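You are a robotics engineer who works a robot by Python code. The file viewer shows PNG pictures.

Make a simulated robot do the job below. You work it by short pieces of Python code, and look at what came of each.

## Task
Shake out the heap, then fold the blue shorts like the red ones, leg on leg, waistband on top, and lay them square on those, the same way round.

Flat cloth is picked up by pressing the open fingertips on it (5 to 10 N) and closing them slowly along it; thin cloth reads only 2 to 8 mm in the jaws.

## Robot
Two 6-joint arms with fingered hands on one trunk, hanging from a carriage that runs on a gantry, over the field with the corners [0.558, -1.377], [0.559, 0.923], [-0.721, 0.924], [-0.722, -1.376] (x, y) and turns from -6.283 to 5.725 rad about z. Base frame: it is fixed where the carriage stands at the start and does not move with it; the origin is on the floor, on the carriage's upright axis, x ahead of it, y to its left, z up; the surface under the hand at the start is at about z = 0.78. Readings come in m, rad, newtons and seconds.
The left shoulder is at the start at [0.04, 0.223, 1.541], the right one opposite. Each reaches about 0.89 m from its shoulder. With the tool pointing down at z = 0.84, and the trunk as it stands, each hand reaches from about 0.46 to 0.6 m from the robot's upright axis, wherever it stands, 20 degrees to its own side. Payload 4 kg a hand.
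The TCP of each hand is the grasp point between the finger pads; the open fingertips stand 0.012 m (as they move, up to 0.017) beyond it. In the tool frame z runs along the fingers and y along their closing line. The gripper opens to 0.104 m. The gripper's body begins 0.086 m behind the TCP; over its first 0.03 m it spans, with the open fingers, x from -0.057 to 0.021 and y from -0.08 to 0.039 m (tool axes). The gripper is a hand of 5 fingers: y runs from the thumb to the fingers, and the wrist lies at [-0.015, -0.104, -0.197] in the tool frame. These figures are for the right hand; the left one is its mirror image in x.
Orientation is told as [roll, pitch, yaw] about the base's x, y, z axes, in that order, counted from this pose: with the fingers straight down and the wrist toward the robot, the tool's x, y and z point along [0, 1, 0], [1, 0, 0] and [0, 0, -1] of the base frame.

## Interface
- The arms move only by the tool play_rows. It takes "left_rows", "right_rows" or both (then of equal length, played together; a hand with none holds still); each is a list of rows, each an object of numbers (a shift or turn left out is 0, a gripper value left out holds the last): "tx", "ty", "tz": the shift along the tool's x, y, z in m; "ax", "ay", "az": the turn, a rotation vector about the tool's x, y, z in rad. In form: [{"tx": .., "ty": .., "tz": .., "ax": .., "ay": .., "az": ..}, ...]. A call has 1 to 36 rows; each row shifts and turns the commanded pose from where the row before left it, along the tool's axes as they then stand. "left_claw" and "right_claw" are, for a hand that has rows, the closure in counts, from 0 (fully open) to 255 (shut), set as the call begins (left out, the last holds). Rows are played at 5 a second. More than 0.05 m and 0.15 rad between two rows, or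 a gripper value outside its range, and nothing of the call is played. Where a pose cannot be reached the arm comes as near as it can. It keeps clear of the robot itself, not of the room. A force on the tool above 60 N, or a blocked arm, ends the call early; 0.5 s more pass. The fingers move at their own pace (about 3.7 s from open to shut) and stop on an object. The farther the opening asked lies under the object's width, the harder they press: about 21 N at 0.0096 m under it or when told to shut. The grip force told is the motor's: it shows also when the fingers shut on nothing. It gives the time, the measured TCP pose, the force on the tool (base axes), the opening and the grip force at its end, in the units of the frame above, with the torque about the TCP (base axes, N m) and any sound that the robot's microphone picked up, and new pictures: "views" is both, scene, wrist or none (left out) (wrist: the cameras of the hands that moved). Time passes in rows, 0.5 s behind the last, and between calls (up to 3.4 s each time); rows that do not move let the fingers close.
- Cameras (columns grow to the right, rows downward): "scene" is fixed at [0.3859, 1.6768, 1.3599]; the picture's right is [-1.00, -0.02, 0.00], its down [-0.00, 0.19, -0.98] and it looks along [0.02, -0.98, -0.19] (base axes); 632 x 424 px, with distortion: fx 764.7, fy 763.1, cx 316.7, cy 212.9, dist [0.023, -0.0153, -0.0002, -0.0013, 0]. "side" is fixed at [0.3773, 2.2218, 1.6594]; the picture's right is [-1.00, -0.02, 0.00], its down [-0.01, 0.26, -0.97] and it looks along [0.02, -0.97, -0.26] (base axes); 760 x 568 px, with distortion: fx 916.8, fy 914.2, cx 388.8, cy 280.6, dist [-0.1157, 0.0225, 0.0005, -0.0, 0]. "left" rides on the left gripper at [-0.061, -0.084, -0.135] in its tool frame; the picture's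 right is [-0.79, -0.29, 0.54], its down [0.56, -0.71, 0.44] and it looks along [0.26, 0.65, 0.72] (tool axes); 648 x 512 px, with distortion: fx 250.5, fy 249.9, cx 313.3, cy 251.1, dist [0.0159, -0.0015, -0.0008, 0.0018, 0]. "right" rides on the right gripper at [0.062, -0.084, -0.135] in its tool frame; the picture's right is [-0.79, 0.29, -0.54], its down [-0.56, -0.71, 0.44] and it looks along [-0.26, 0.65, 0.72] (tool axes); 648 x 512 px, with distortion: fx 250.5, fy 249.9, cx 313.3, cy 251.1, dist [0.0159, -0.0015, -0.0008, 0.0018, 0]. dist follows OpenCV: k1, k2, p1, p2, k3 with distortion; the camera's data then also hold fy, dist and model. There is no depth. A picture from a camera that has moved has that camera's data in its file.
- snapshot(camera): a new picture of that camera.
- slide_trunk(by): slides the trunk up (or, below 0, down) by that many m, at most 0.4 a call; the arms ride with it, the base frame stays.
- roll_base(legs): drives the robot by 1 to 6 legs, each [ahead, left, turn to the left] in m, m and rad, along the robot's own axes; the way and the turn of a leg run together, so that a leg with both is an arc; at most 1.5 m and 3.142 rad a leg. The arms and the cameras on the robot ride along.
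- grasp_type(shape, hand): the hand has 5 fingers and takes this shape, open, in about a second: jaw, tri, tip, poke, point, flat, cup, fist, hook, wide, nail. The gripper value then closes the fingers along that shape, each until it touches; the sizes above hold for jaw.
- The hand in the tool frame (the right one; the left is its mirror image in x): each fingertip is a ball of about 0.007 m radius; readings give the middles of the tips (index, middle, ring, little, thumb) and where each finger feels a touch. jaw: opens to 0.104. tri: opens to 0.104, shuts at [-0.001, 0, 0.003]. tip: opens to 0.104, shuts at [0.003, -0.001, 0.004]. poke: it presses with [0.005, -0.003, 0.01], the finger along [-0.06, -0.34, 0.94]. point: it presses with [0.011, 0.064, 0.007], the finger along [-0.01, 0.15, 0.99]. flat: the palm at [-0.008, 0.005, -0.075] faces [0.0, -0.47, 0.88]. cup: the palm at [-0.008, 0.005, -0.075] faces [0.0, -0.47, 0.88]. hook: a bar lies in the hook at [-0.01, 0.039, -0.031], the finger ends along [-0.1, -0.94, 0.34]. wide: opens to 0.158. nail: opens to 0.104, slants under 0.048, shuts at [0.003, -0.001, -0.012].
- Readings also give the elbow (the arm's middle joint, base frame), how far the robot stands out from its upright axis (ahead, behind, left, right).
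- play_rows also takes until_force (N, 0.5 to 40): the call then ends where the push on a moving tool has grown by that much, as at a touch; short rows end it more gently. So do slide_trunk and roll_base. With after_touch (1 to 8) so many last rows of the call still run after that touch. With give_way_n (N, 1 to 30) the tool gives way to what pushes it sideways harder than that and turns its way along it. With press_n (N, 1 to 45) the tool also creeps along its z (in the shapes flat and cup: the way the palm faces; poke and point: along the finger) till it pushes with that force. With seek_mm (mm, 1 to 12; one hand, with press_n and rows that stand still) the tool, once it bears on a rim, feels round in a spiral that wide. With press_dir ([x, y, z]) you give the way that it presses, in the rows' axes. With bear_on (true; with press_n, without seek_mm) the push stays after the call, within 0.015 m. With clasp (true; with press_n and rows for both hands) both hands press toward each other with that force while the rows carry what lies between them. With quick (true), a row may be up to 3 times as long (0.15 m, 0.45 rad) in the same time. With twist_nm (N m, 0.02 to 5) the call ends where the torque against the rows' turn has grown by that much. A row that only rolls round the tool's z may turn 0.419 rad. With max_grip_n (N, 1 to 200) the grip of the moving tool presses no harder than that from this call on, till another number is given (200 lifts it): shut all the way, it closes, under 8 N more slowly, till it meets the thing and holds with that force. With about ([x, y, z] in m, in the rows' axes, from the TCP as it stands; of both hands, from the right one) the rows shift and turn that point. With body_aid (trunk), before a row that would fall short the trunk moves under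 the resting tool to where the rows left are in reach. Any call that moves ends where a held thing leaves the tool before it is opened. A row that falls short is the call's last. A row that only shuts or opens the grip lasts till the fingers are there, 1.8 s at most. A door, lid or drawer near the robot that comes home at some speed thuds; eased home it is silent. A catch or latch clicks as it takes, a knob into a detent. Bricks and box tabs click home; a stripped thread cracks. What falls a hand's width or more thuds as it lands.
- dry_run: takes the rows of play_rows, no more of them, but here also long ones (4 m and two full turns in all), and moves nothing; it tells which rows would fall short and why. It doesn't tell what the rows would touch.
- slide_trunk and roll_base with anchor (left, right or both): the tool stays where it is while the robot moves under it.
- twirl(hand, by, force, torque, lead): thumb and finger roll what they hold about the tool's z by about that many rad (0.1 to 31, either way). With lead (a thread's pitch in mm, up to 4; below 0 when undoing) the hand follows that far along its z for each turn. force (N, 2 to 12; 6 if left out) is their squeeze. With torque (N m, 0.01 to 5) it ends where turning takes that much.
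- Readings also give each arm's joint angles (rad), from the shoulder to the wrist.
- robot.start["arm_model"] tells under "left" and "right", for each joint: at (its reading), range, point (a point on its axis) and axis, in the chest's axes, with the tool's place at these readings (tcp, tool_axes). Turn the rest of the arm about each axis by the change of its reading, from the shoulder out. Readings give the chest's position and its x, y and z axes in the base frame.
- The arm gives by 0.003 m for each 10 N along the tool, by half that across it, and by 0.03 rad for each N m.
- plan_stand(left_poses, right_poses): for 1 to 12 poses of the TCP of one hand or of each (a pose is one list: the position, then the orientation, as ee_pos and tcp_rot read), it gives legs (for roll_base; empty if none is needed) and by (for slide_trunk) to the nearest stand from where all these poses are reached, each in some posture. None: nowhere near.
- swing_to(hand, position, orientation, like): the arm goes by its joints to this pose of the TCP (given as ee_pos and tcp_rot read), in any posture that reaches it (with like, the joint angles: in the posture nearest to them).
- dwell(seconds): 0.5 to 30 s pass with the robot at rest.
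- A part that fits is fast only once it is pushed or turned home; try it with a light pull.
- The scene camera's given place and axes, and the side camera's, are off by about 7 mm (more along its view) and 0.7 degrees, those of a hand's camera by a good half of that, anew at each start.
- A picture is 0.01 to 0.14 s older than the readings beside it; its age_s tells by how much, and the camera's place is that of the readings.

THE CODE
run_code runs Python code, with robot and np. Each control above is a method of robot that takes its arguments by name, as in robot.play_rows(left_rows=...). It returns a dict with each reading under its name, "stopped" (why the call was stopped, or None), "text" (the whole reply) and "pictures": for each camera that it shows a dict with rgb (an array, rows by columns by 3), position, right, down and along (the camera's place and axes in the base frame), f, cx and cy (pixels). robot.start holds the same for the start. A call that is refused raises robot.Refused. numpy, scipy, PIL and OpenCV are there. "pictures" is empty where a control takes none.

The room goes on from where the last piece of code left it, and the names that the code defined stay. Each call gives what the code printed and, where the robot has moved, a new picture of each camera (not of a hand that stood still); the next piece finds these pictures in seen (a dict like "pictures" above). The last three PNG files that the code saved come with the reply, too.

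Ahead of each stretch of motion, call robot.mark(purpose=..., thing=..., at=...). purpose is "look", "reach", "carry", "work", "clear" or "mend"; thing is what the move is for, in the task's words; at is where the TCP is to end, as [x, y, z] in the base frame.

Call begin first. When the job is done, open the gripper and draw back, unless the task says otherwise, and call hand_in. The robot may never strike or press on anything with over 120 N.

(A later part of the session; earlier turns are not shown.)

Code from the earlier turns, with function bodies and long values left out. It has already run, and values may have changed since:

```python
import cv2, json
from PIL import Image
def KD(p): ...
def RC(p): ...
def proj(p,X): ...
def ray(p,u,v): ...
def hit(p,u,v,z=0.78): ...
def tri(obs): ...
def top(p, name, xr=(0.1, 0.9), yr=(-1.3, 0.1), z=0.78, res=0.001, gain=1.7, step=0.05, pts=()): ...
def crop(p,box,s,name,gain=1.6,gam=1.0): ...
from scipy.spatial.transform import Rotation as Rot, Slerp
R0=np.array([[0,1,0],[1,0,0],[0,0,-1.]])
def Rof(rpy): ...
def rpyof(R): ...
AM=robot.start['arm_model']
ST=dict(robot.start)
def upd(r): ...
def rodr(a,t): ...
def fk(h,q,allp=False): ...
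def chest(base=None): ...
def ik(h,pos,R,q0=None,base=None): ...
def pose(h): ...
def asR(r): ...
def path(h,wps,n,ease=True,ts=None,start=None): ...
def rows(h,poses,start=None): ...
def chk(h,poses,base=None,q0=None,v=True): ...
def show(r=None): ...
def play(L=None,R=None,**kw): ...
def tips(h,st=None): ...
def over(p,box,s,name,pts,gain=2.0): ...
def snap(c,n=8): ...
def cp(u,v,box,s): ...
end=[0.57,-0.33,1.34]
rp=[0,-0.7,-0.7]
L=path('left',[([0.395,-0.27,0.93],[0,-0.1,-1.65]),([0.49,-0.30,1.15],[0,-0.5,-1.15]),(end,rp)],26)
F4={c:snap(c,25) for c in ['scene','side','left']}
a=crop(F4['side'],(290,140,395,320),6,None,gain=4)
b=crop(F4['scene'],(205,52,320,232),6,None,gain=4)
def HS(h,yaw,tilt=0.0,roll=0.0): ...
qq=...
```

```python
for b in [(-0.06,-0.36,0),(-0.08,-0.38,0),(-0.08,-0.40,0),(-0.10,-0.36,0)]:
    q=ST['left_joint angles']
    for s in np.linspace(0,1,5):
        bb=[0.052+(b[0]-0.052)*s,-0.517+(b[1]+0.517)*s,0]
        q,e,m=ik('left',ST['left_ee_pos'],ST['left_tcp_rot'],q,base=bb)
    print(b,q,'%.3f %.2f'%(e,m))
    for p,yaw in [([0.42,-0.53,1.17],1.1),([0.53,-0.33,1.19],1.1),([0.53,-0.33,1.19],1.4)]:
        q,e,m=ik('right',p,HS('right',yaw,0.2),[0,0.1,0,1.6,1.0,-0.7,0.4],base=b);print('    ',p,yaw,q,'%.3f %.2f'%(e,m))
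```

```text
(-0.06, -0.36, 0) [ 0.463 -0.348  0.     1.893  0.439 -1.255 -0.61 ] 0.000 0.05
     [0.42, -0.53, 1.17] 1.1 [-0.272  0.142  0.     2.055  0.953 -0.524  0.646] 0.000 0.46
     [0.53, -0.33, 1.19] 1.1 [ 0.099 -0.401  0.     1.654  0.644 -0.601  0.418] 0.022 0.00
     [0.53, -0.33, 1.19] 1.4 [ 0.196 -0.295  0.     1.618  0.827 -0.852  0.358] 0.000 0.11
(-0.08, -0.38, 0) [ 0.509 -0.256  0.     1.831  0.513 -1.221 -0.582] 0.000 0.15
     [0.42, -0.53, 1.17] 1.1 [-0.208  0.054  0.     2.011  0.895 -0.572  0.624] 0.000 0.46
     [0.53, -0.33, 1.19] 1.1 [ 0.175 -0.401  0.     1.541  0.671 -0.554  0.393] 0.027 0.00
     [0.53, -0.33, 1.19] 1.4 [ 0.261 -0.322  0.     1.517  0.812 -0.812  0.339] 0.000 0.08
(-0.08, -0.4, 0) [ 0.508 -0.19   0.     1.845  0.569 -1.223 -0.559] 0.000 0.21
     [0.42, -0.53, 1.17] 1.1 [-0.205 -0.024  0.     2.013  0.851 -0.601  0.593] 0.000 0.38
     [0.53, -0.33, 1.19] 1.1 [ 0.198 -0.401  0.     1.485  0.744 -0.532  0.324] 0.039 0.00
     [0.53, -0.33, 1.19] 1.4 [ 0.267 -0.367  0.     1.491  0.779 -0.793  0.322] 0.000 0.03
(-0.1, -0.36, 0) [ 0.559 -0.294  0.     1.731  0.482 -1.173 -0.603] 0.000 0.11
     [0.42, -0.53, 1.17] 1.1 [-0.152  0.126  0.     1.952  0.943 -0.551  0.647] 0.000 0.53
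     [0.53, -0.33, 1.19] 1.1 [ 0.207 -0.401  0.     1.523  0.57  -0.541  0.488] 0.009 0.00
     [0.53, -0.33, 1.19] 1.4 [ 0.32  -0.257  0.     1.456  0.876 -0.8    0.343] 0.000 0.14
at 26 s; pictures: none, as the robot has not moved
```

```python
def epi(pa,uvs,pb,box,s,name,gain=4,ys=np.arange(-0.5,-0.15,0.02)):
    im=crop(pb,box,s,None,gain=gain)
    cols=[(255,0,0),(0,160,0),(255,0,255),(255,128,0),(0,0,0),(255,255,0),(0,255,255)]
    for i,(u,v) in enumerate(uvs):
        d=ray(pa,u,v)
        for y in ys:
            X=pa['position']+d*(y-pa['position'][1])/d[1]
            c=((proj(pb,X)-[box[0],box[1]]+0.5)*s-0.5).round().astype(int)
            cv2.circle(im,(int(c[0]),int(c[1])),3,cols[i%7],-1);cv2.putText(im,'%d'%round(y*100),(int(c[0])+4,int(c[1])),0,0.45,cols[i%7],1)
        print(i,pa['position']+d*(-0.33-pa['position'][1])/d[1])
    Image.fromarray(im).save(name)
b=(290,140)
epi(F4['side'],[cp(390,208,b,6),cp(385,320,b,6),cp(375,420,b,6),cp(343,495,b,6),cp(415,475,b,6),cp(570,505,b,6),cp(300,420,b,6)],F4['left'],(240,270,648,512),3,'a.png')
```

```text
0 [ 0.531 -0.33   1.285]
1 [ 0.534 -0.33   1.232]
2 [ 0.539 -0.33   1.184]
3 [ 0.555 -0.33   1.148]
4 [ 0.52  -0.33   1.157]
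5 [ 0.447 -0.33   1.143]
6 [ 0.575 -0.33   1.184]
at 26 s; pictures: a.png
```

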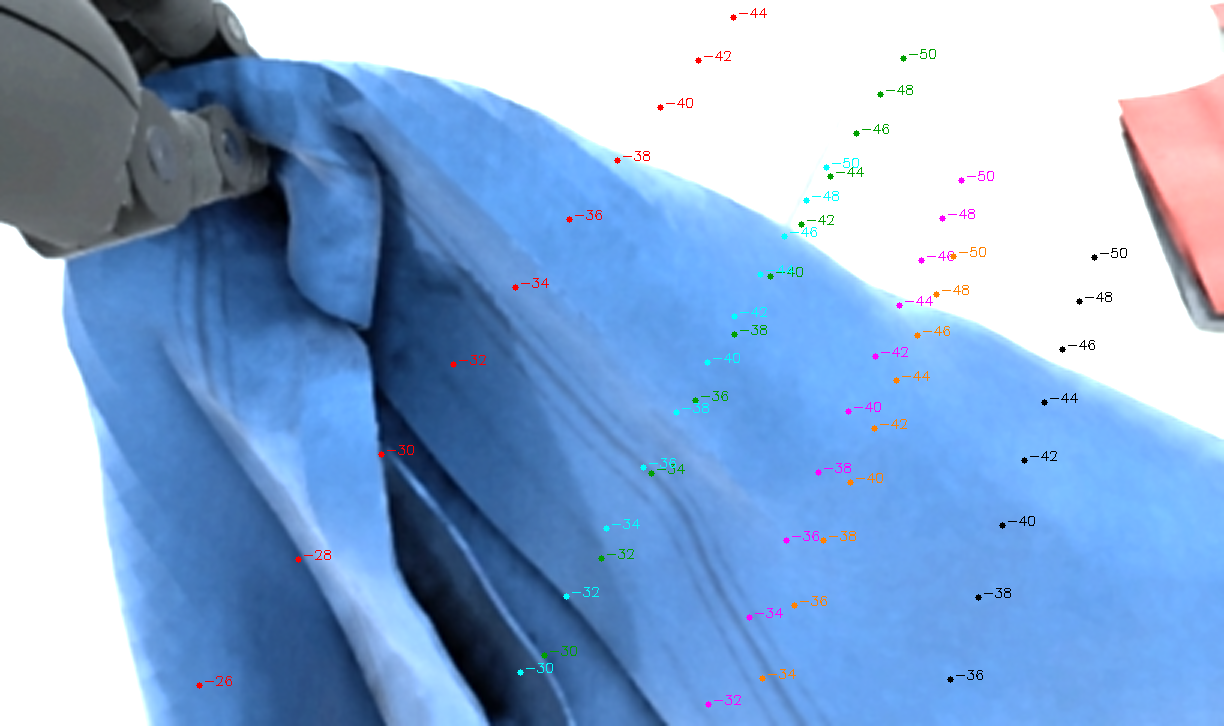

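```python
from scipy.optimize import minimize
def RL(yaw,pitch,roll): return Rot.from_euler('z',yaw).as_matrix()@Rot.from_euler('x',roll).as_matrix()@Rot.from_euler('y',pitch).as_matrix()@R0
def corner_off(yaw):
    f=np.array([np.cos(yaw),np.sin(yaw),0]);l=np.array([-np.sin(yaw),np.cos(yaw),0])
    return -0.045*f+0.033*l+[0,0,-0.13]
import time;t0=time.time()
res=[]
B=[0,0,0,1.541]
for yaw in [-0.4,0,0.3,0.6]:
  for pitch,roll in [(-0.7,0),(-0.3,-0.5),(-0.3,-0.9),(0,-0.7),(-0.5,-0.7)]:
    best=None
    for x in [0.6,0.7,0.78]:
      for y in [-0.06,-0.02,0.02,0.06]:
        pl=np.array([x,y,1.28])
        ql,el,ml=ik('left',pl,RL(yaw,pitch,roll),[0.3,-0.1,0,1.7,0.3,-1.2,-0.3],base=B)
        if el>0.002: continue
        for tilt in [-0.4,0.1]:
          qr,er,mr=ik('right',pl+corner_off(yaw),HS('right',yaw+0.7+0.25,tilt),[0.2,0.0,0,1.5,1.6,-0.6,0.1],base=B)
          if er>0.002: continue
          s=min(ml,mr)
          if best is None or s>best[0]: best=(round(s,2),x,y,tilt,ql,qr)
    print(yaw,pitch,roll,best)
print(time.time()-t0)
```

```text
-0.4 -0.7 0 None
-0.4 -0.3 -0.5 (np.float64(0.03), 0.78, -0.06, 0.1, array([ 1.161, -0.306,  0.   ,  0.512,  0.449, -0.794, -0.082]), array([ 0.604, -0.367,  0.   ,  0.762,  1.064,  0.371,  0.187]))
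-0.4 -0.3 -0.9 (np.float64(0.01), 0.7, -0.06, 0.1, array([ 0.759, -0.286,  0.   ,  1.183,  0.634, -1.085,  0.148]), array([ 0.236, -0.391,  0.   ,  1.321,  1.605,  0.21 , -0.467]))
-0.4 0 -0.7 (np.float64(0.01), 0.7, -0.06, 0.1, array([ 1.033, -0.279,  0.   ,  0.824,  0.562, -1.283,  0.045]), array([ 0.236, -0.391,  0.   ,  1.321,  1.605,  0.21 , -0.467]))
-0.4 -0.5 -0.7 (np.float64(0.03), 0.78, -0.06, 0.1, array([ 0.95 , -0.297,  0.   ,  0.8  ,  0.565, -0.698, -0.024]), array([ 0.604, -0.367,  0.   ,  0.762,  1.064,  0.371,  0.187]))
0 -0.7 0 None
0 -0.3 -0.5 (np.float64(0.07), 0.78, 0.02, 0.1, array([ 0.88 , -0.327,  0.   ,  0.975, -0.053, -0.854,  0.411]), array([ 0.601, -0.257,  0.   ,  0.803,  1.859, -0.139, -0.576]))
0 -0.3 -0.9 (np.float64(0.14), 0.78, 0.02, 0.1, array([ 0.818, -0.235,  0.   ,  1.041,  0.367, -0.772,  0.45 ]), array([ 0.601, -0.257,  0.   ,  0.803,  1.859, -0.139, -0.576]))
0 0 -0.7 (np.float64(0.15), 0.78, -0.02, 0.1, array([ 1.162, -0.255,  0.   ,  0.539,  0.384, -0.919,  0.328]), array([ 0.545, -0.249,  0.   ,  0.928,  1.361, -0.152, -0.076]))
0 -0.5 -0.7 (np.float64(0.06), 0.78, 0.02, 0.1, array([ 0.738, -0.341,  0.   ,  1.086, -0.057, -0.606,  0.54 ]), array([ 0.601, -0.257,  0.   ,  0.803,  1.859, -0.139, -0.576]))
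0.3 -0.7 0 None
0.3 -0.3 -0.5 (np.float64(0.05), 0.78, 0.06, 0.1, array([ 0.819, -0.355,  0.   ,  1.009, -0.437, -0.834,  0.802]), array([ 0.833, -0.189,  0.   ,  0.396,  1.932, -0.476, -0.643]))
0.3 -0.3 -0.9 (np.float64(0.11), 0.78, 0.06, 0.1, array([ 0.715, -0.292,  0.   ,  1.139, -0.097, -0.674,  0.864]), array([ 0.833, -0.189,  0.   ,  0.396,  1.932, -0.476, -0.643]))
0.3 0 -0.7 (np.float64(0.18), 0.78, 0.06, 0.1, array([ 0.931, -0.223,  0.   ,  0.958,  0.114, -1.017,  0.646]), array([ 0.833, -0.189,  0.   ,  0.396,  1.932, -0.476, -0.643]))
0.3 -0.5 -0.7 (np.float64(0.03), 0.78, 0.06, 0.1, array([ 0.687, -0.369,  0.   ,  1.049, -0.66 , -0.549,  1.131]), array([ 0.833, -0.189,  0.   ,  0.396,  1.932, -0.476, -0.643]))
0.6 -0.7 0 None
0.6 -0.3 -0.5 None
0.6 -0.3 -0.9 None
0.6 0 -0.7 None
0.6 -0.5 -0.7 None
7.437697410583496
at 26 s; pictures: none, as the robot has not moved
```

```python
def mg(h,q):
    rg=np.array(AM[h]['range']);m=np.minimum(q-rg[:,0],rg[:,1]-q);m[2]=9;m[3]=min(m[3],(q[3]-0.3)*0.6);return m.min()
def ev(v,v_=False):
    x,y,yaw,pitch,roll,tilt,dl=v
    pl=np.array([x,y,1.29])
    ql,el,_=ik('left',pl,RL(yaw,pitch,roll),[0.9,-0.2,0,1.0,0.2,-1.0,0.5],base=B)
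    qr,er,_=ik('right',pl+corner_off(yaw),HS('right',yaw+0.7+dl,tilt),[0.6,-0.2,0,0.9,1.5,-0.4,-0.2],base=B)
    s=min(mg('left',ql)-10*el,mg('right',qr)-10*er)
    if v_: print(np.round(v,2),round(s,2),ql,qr)
    return s
rng=np.random.default_rng(0)
for B in ([0,0,0,1.541],[0,0,0,1.62]):
    lo=np.array([0.6,-0.1,-0.5,-0.5,-0.9,-0.4,0.0]);hi=np.array([0.85,0.12,0.7,0.2,0,0.6,0.3])
    v=np.array([0.76,0.04,0.25,0,-0.7,0.1,0.25]);s=ev(v)
    for i in range(350):
        w=np.clip(v+rng.normal(size=7)*(hi-lo)*0.12*(rng.random(7)<0.6),lo,hi);t=ev(w)
        if t>s: v,s=w,t
    ev(v,True)
```

```text
[ 0.77  0.01  0.21  0.2  -0.9   0.03  0.3 ] 0.23 [ 1.077 -0.169  0.     0.718  0.564 -1.05   0.454] [ 0.631 -0.163  0.     0.787  1.686 -0.463 -0.302]
[ 0.72  0.02  0.14  0.16 -0.9   0.08  0.2 ] 0.23 [ 0.816 -0.165  0.     0.975  0.584 -1.076  0.367] [ 0.499 -0.176  0.     0.704  2.238 -0.379 -0.937]
at 26 s; pictures: none, as the robot has not moved
```

```python
b=(-0.195,-0.345,0)
q=ST['left_joint angles']
for s in np.linspace(0,1,6):
    bb=[0.052+(b[0]-0.052)*s,-0.517+(b[1]+0.517)*s,0]
    q,e,m=ik('left',ST['left_ee_pos'],ST['left_tcp_rot'],q,base=bb);print(q,'%.3f %.2f'%(e,m))
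def goto(x,y,th=0.0,**kw):
    c,Rc=chest();h=np.arctan2(Rc[1,0],Rc[0,0]);d=Rc.T@np.array([x-c[0],y-c[1],0])
    dt=th-h
    if abs(dt)<0.012: dt=0.0
    r=upd(robot.roll_base(legs=[[float(d[0]),float(d[1]),float(dt)]],**kw));show();return r
if e<0.002 and m>0.1:
    robot.mark(purpose="work",thing="shake out the blue shorts",at=ST['left_ee_pos'])
    r=goto(b[0],b[1],anchor='left')
```

```text
[ 0.135  0.395  0.     2.331  0.921 -1.078 -0.236] 0.000 0.18
[ 0.296  0.131  0.     2.177  0.8   -1.23  -0.374] 0.000 0.34
[ 0.424 -0.032  0.     1.995  0.695 -1.249 -0.479] 0.000 0.37
[ 0.546 -0.134  0.     1.785  0.622 -1.193 -0.556] 0.000 0.27
[ 0.675 -0.195  0.     1.542  0.583 -1.089 -0.614] 0.000 0.21
[ 0.829 -0.23   0.     1.244  0.585 -0.945 -0.671] 0.000 0.17
left [0.5642, -0.3325, 1.3386] [0.005, -0.696, -0.7] F [0.2, 0.3, -2.6] gap 0.0 grip 21.1
right [0.1579, -0.8485, 1.0663] [0.0, 0.0, 0.009] F [-0.1, 0.1, -0.1] gap 0.1037 grip 0.1
t 32.8 base [-0.2001, -0.3454, 0.008] chest [-0.2001, -0.3472, 1.5408] stopped None
at 33 s; pictures: scene, right, left, side
```

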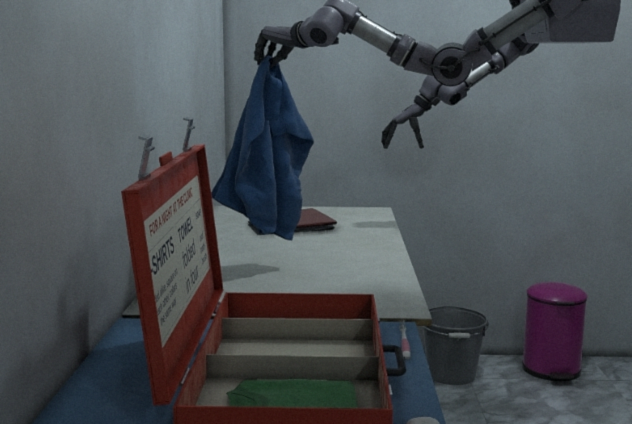

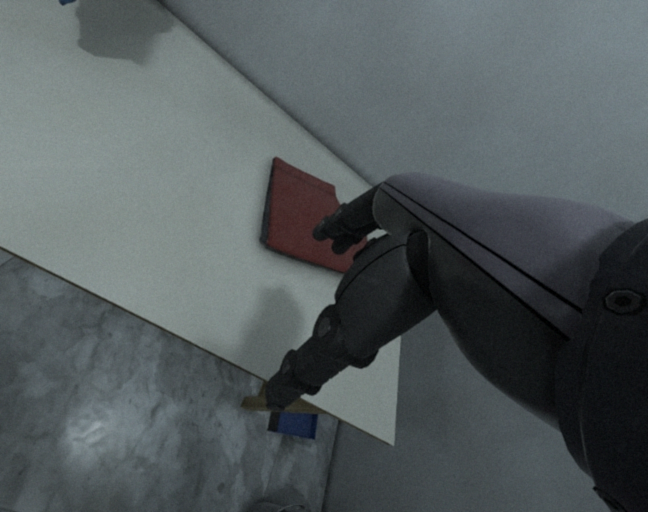

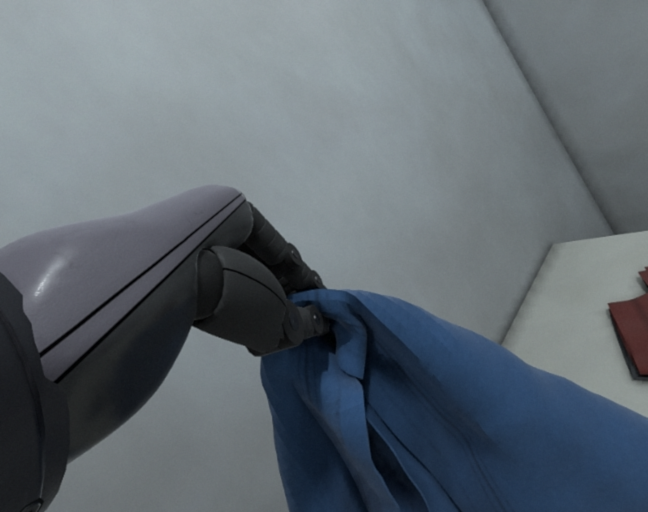

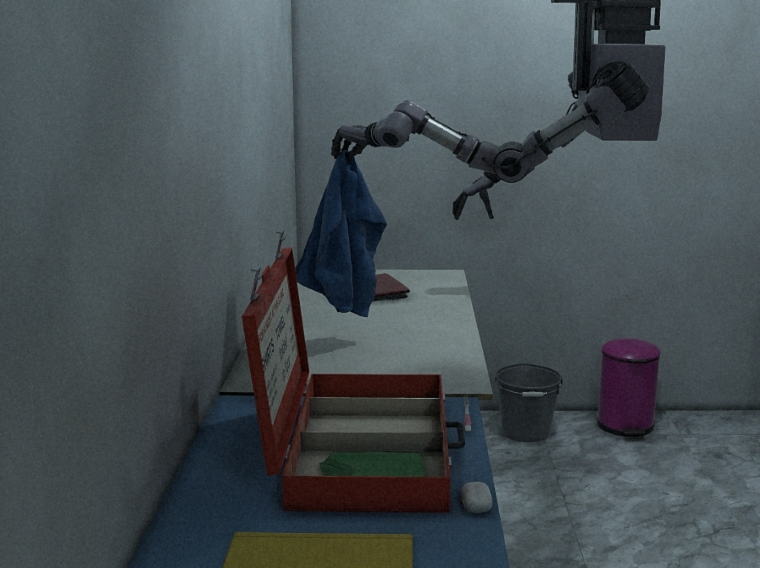

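```python
pl=[0.545,-0.33,1.31]
L=path('left',[(pl,RL(0.15,0.0,-0.8))],20)
pr=[0.36,-0.49,1.17]
Rr=path('right',[(pr,HS('right',1.0,0.1))],20)
a=chk('left',L);b=chk('right',Rr)
if a[1]<0.002 and b[1]<0.002:
    robot.mark(purpose="reach",thing="end of the waistband of the blue shorts",at=pr)
    r=play(L=L,R=Rr)
    F5={c:snap(c,8) for c in ['scene','side','left','right']}
    crop(F5['side'],(280,110,480,350),4.5,'a.png',gain=3)
    crop(F5['right'],(0,0,648,512),2,'b.png',gain=3)
```

```text
left maxerr 0.0000 minmargin 0.13 maxdq 0.08 qend [ 0.88 -0.26  0.    1.14  0.26 -1.15  0.55]
right maxerr 0.0000 minmargin 0.39 maxdq 0.08 qend [-0.07 -0.02  0.    1.83  0.91 -0.44  0.6 ]
left [0.5454, -0.3303, 1.3096] [-0.798, -0.003, 0.152] F [0.1, 0.4, -2.6] gap 0.0 grip 21.1
right [0.3605, -0.4899, 1.1702] [1.471, 0.0, -0.571] F [0.0, 0.0, 0.6] gap 0.1037 grip 0.1
t 37.3 base [-0.2, -0.3454, 0.008] chest [-0.2001, -0.3471, 1.5408] stopped None
at 38 s; pictures: scene, right, left, side, a.png, b.png
```

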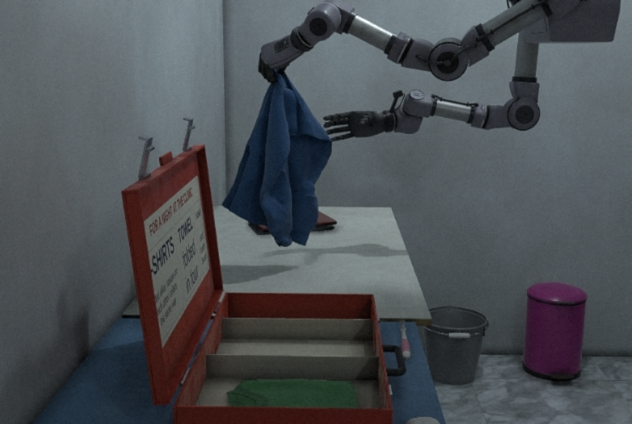

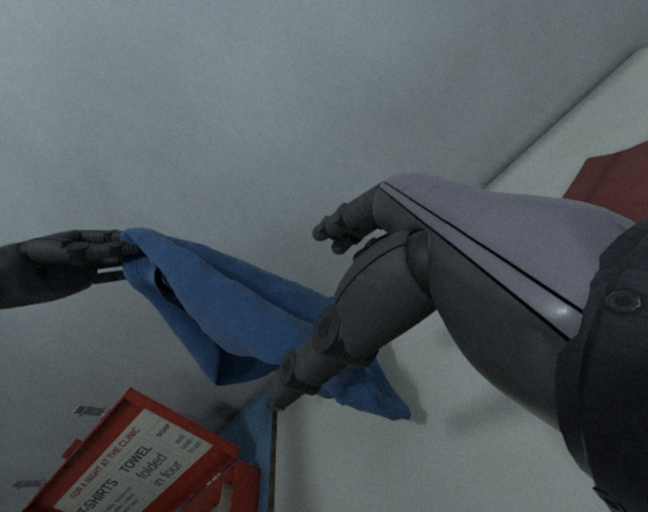

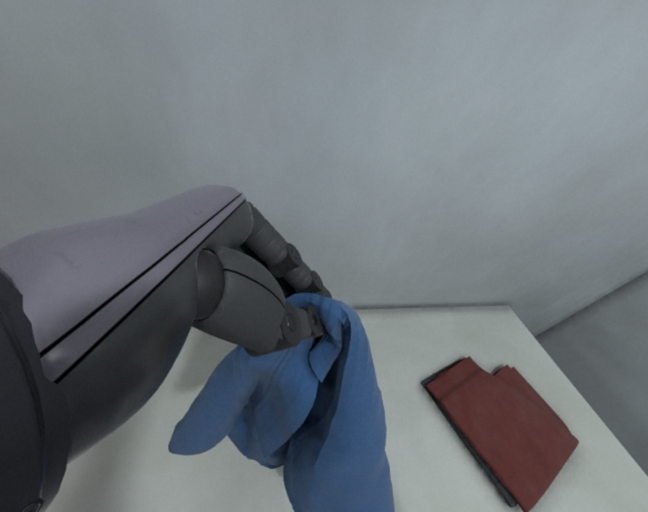

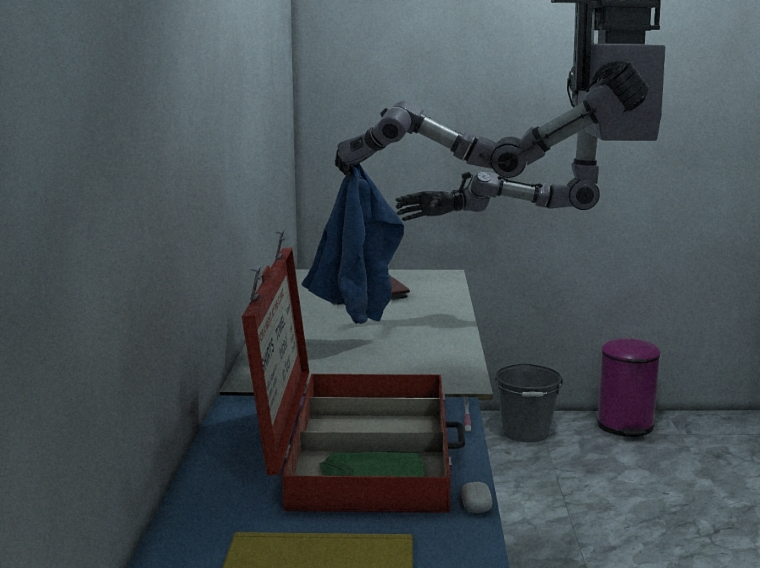

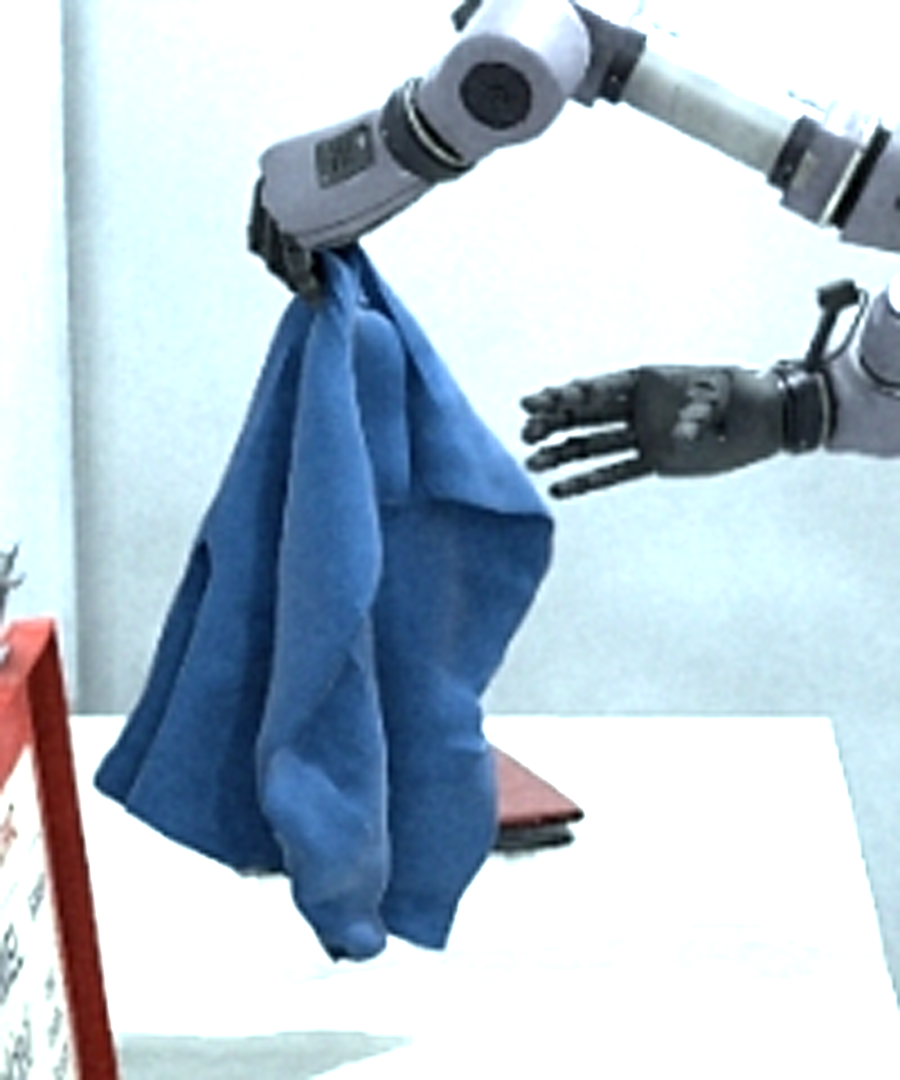

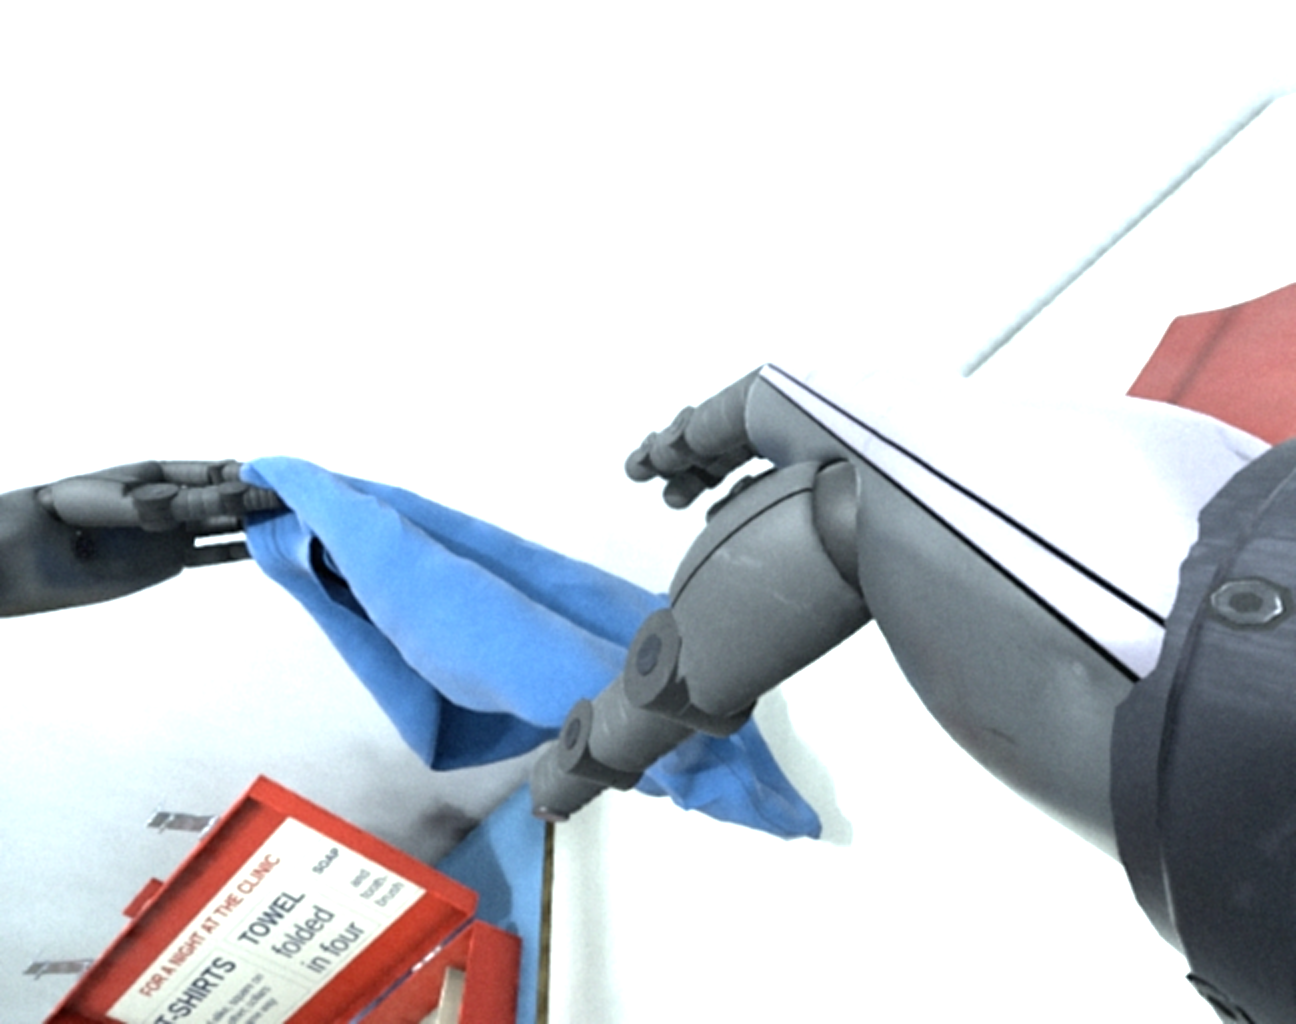

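```python
F5={c:snap(c,20) for c in ['scene','side','left','right']}
crop(F5['left'],(150,270,420,512),4.5,'a.png',gain=3.2)
top(F5['left'],'b.png',xr=(0.35,0.7),yr=(-0.5,-0.15),z=1.16,res=0.0004,gain=3.2,step=0.025)
a=crop(F5['side'],(300,150,410,330),6,None,gain=4)
b=crop(F5['scene'],(220,65,340,245),6,None,gain=4)
Image.fromarray(np.hstack([a,b])).save('c.png')
```

```text
at 38 s; pictures: a.png, b.png, c.png
```

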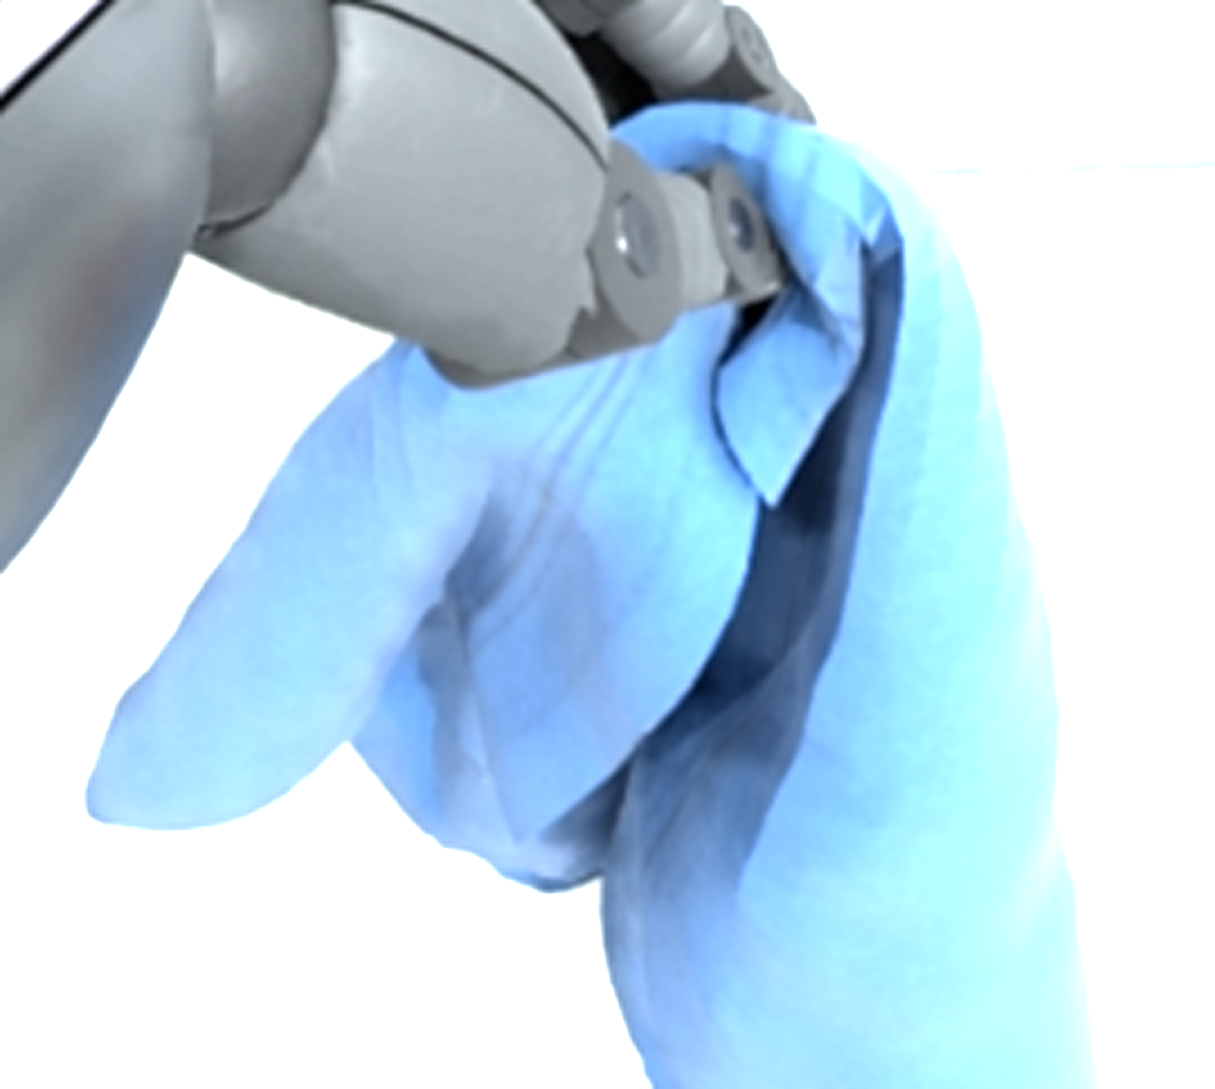

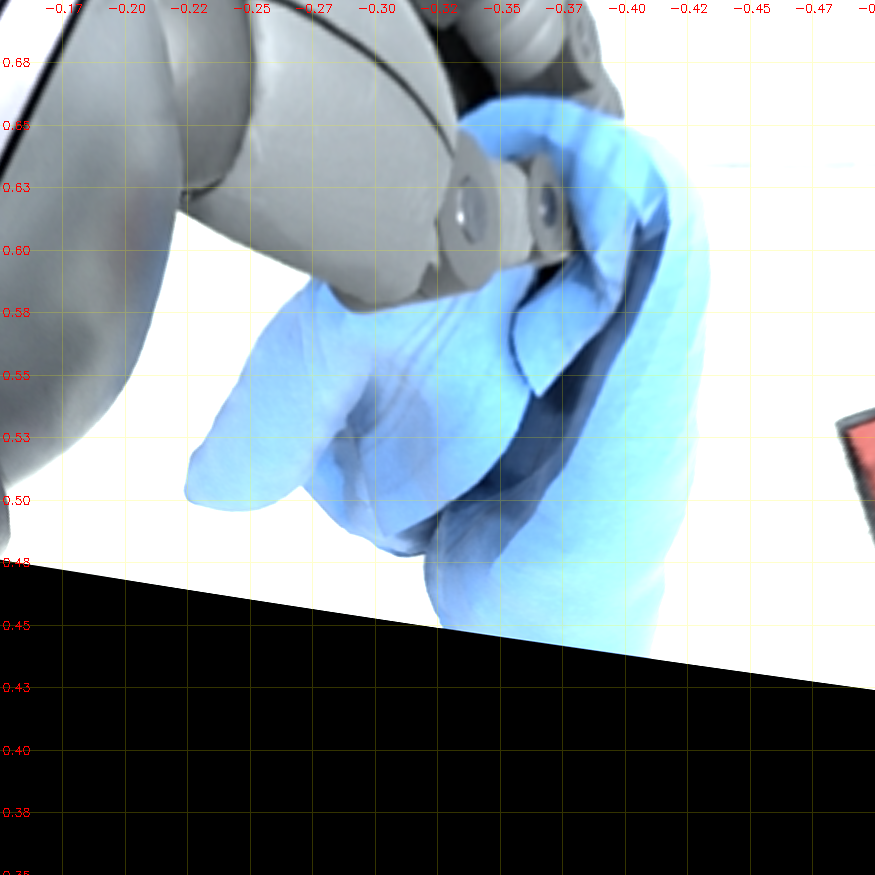

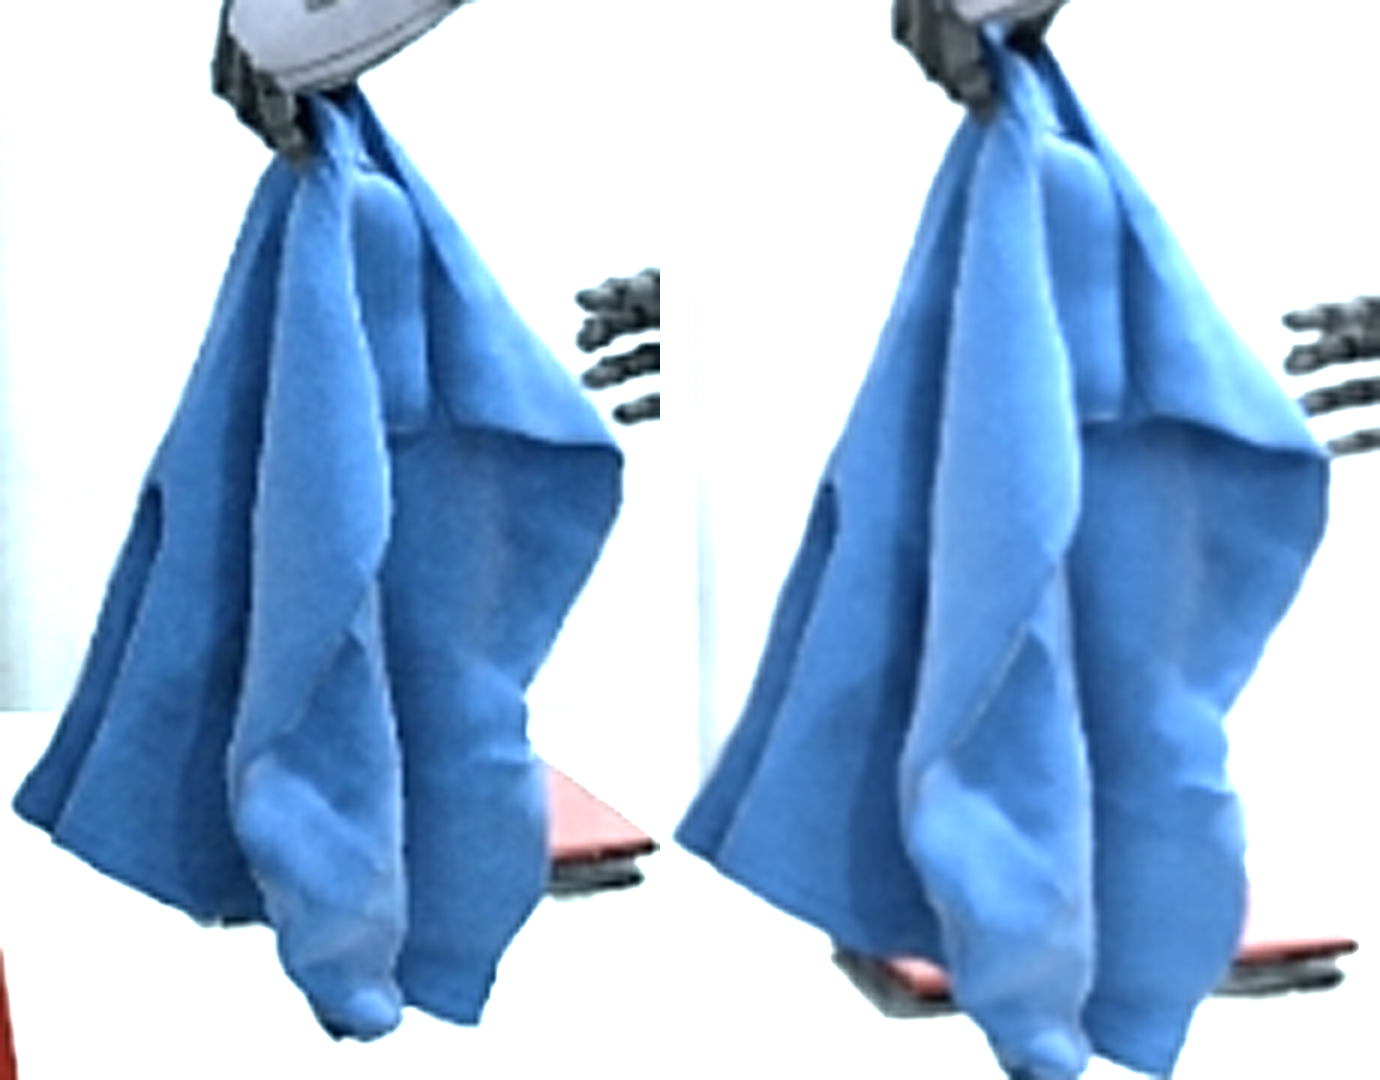

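```python
b=(300,150)
print(tri([(F5['left'],*cp(520,842,(150,270),4.5)),(F5['side'],*cp(428,428,b,6))]))
epi(F5['side'],[cp(622,455,b,6),cp(560,375,b,6),cp(500,305,b,6),cp(560,442,b,6),cp(620,520,b,6),cp(480,425,b,6)],F5['right'],(110,210,340,420),5,'a.png',gain=3,ys=np.arange(-0.46,-0.27,0.02))
epi(F5['side'],[cp(622,455,b,6),cp(560,375,b,6),cp(500,305,b,6),cp(560,442,b,6),cp(620,520,b,6),cp(480,425,b,6)],F5['left'],(230,330,430,512),5,'b.png',gain=2.4,ys=np.arange(-0.46,-0.27,0.02))
```

```text
(array([ 0.485, -0.305,  1.156]), [array([0. , 0.8]), array([-0.2,  0. ])])
0 [ 0.394 -0.33   1.139]
1 [ 0.424 -0.33   1.177]
2 [ 0.452 -0.33   1.21 ]
3 [ 0.424 -0.33   1.145]
4 [ 0.395 -0.33   1.107]
5 [ 0.461 -0.33   1.153]
0 [ 0.394 -0.33   1.139]
1 [ 0.424 -0.33   1.177]
2 [ 0.452 -0.33   1.21 ]
3 [ 0.424 -0.33   1.145]
4 [ 0.395 -0.33   1.107]
5 [ 0.461 -0.33   1.153]
at 38 s; pictures: a.png, b.png
```

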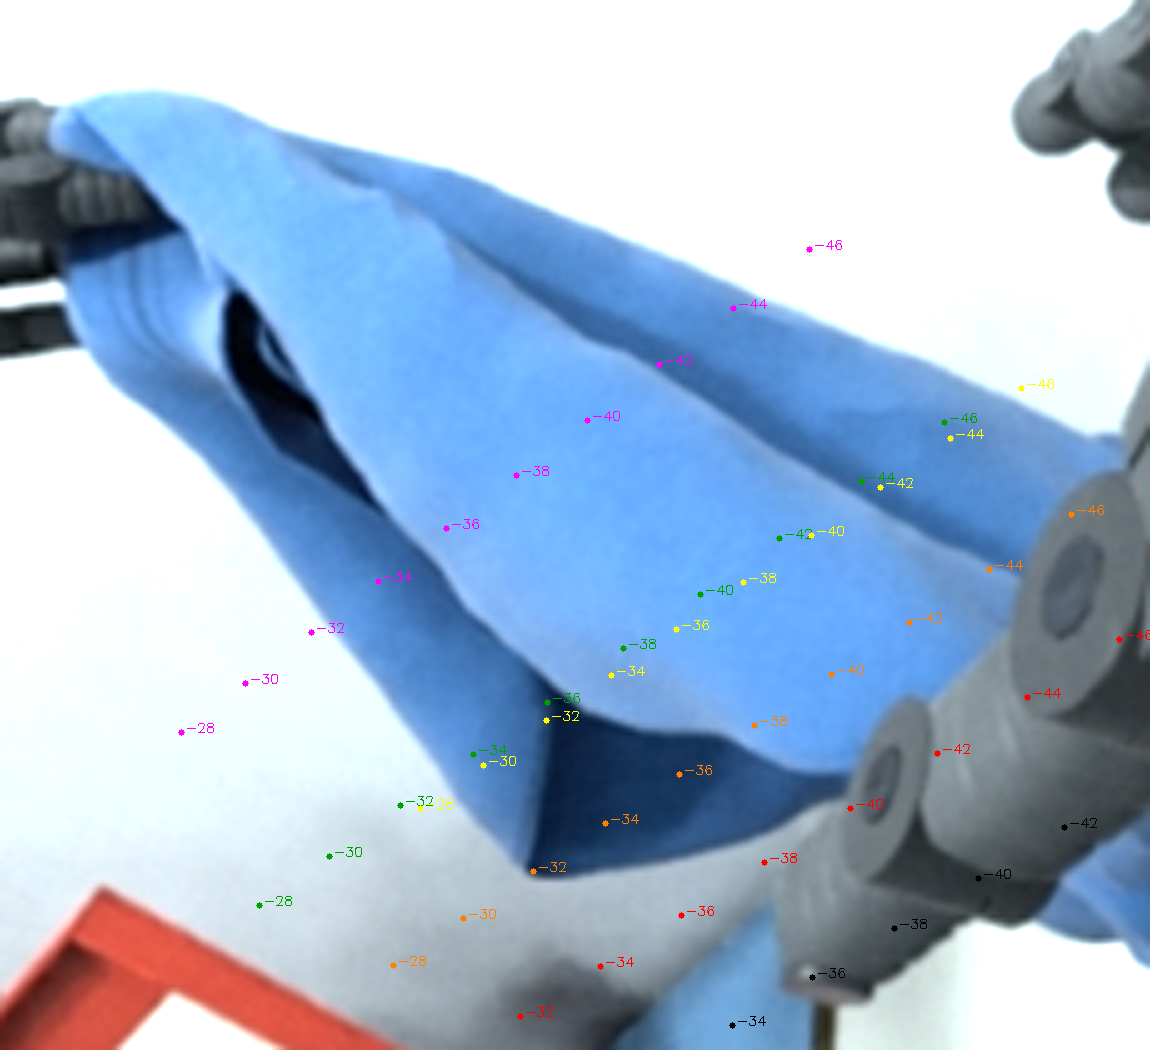

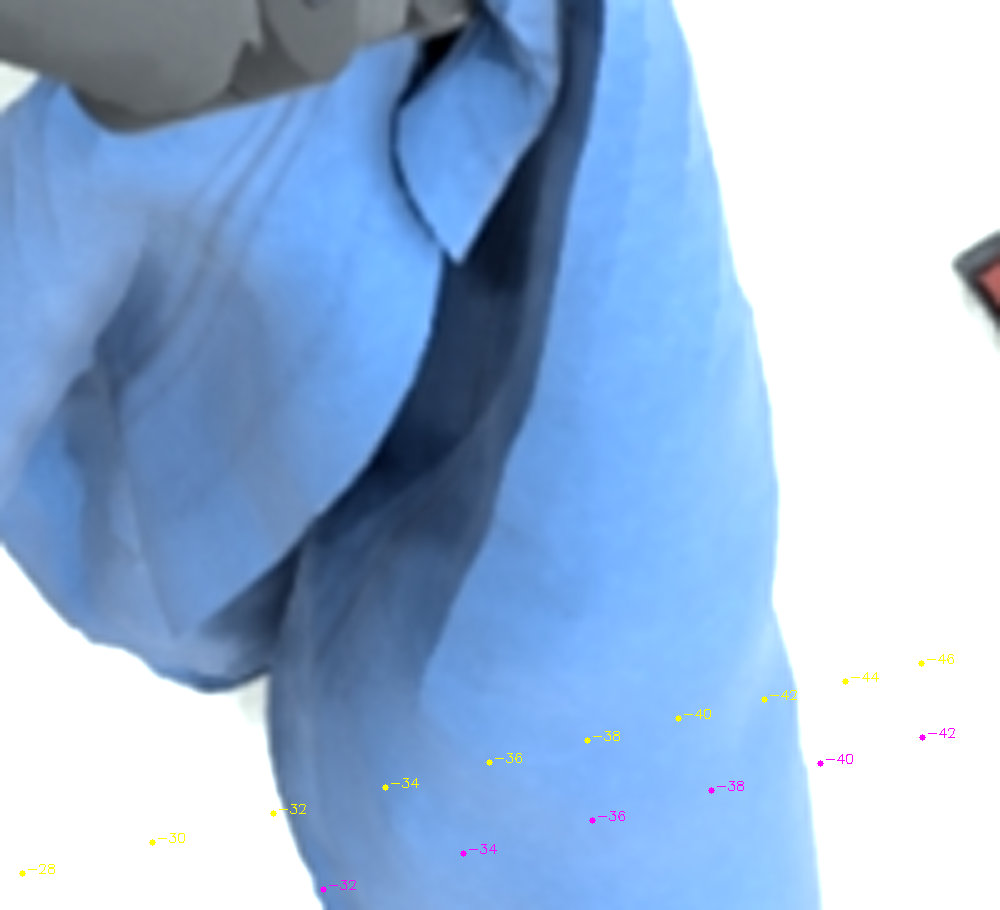

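```python
g=[0.434,-0.398,1.153]
for yaw,tilt in [(0.65,0.3),(0.75,0.3),(0.8,0.2),(0.75,0.1)]:
    Rr=path('right',[([0.378,-0.445,1.168],HS('right',yaw+0.08,tilt)),(g,HS('right',yaw,tilt))],10);chk('right',Rr)
Rr=path('right',[([0.378,-0.445,1.168],HS('right',0.85,0.22)),(g,HS('right',0.78,0.25))],10);a=chk('right',Rr)
if a[1]<0.002 and a[2]>0.05:
    robot.mark(purpose="reach",thing="side of the blue shorts, under the waistband",at=g)
    r=play(R=Rr)
    F6={c:snap(c,8) for c in ['side','left','right']}
    crop(F6['side'],(320,150,460,270),7,'a.png',gain=3)
    crop(F6['right'],(100,150,480,480),3,'b.png',gain=3)
```

```text
right maxerr 0.0150 minmargin 0.00 maxdq 0.81 qend [ 0.12 -0.35  0.    1.26 -1.47 -0.15  2.53]
right maxerr 0.0088 minmargin 0.00 maxdq 0.54 qend [ 0.13 -0.4   0.    1.32 -0.7  -0.13  1.69]
right maxerr 0.0000 minmargin 0.01 maxdq 0.14 qend [ 0.13 -0.39  0.    1.45  0.09 -0.2   0.97]
right maxerr 0.0000 minmargin 0.01 maxdq 0.12 qend [ 0.12 -0.39  0.    1.4   0.17 -0.06  0.95]
right maxerr 0.0028 minmargin 0.00 maxdq 0.15 qend [ 0.13 -0.4   0.    1.43 -0.11 -0.21  1.12]
at 38 s; pictures: none, as the robot has not moved
```

```python
g=[0.433,-0.403,1.153]
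Rr=path('right',[([0.385,-0.455,1.165],HS('right',1.0,0.18)),(g,HS('right',1.0,0.25))],8);a=chk('right',Rr)
if a[1]<0.002 and a[2]>0.05:
    robot.mark(purpose="reach",thing="side of the blue shorts, under the waistband",at=g)
    r=play(R=Rr)
    F6={c:snap(c,8) for c in ['side','left','right']}
    crop(F6['side'],(320,150,460,270),7,'a.png',gain=3)
    crop(F6['right'],(100,150,480,480),3,'b.png',gain=3)
```

```text
right maxerr 0.0000 minmargin 0.13 maxdq 0.08 qend [ 0.16 -0.27  0.    1.55  0.51 -0.46  0.64]
left [0.545, -0.3298, 1.3098] [-0.798, -0.005, 0.15] F [-0.1, 0.3, -2.2] gap 0.0 grip 21.0
right [0.4024, -0.4341, 1.1607] [1.361, -0.002, -0.567] F [0.0, -0.1, 0.5] gap 0.1037 grip 0.0
t 39.6 base [-0.2, -0.3454, 0.008] chest [-0.2, -0.3471, 1.5408] stopped None
at 40 s; pictures: scene, right, side, a.png, b.png
```

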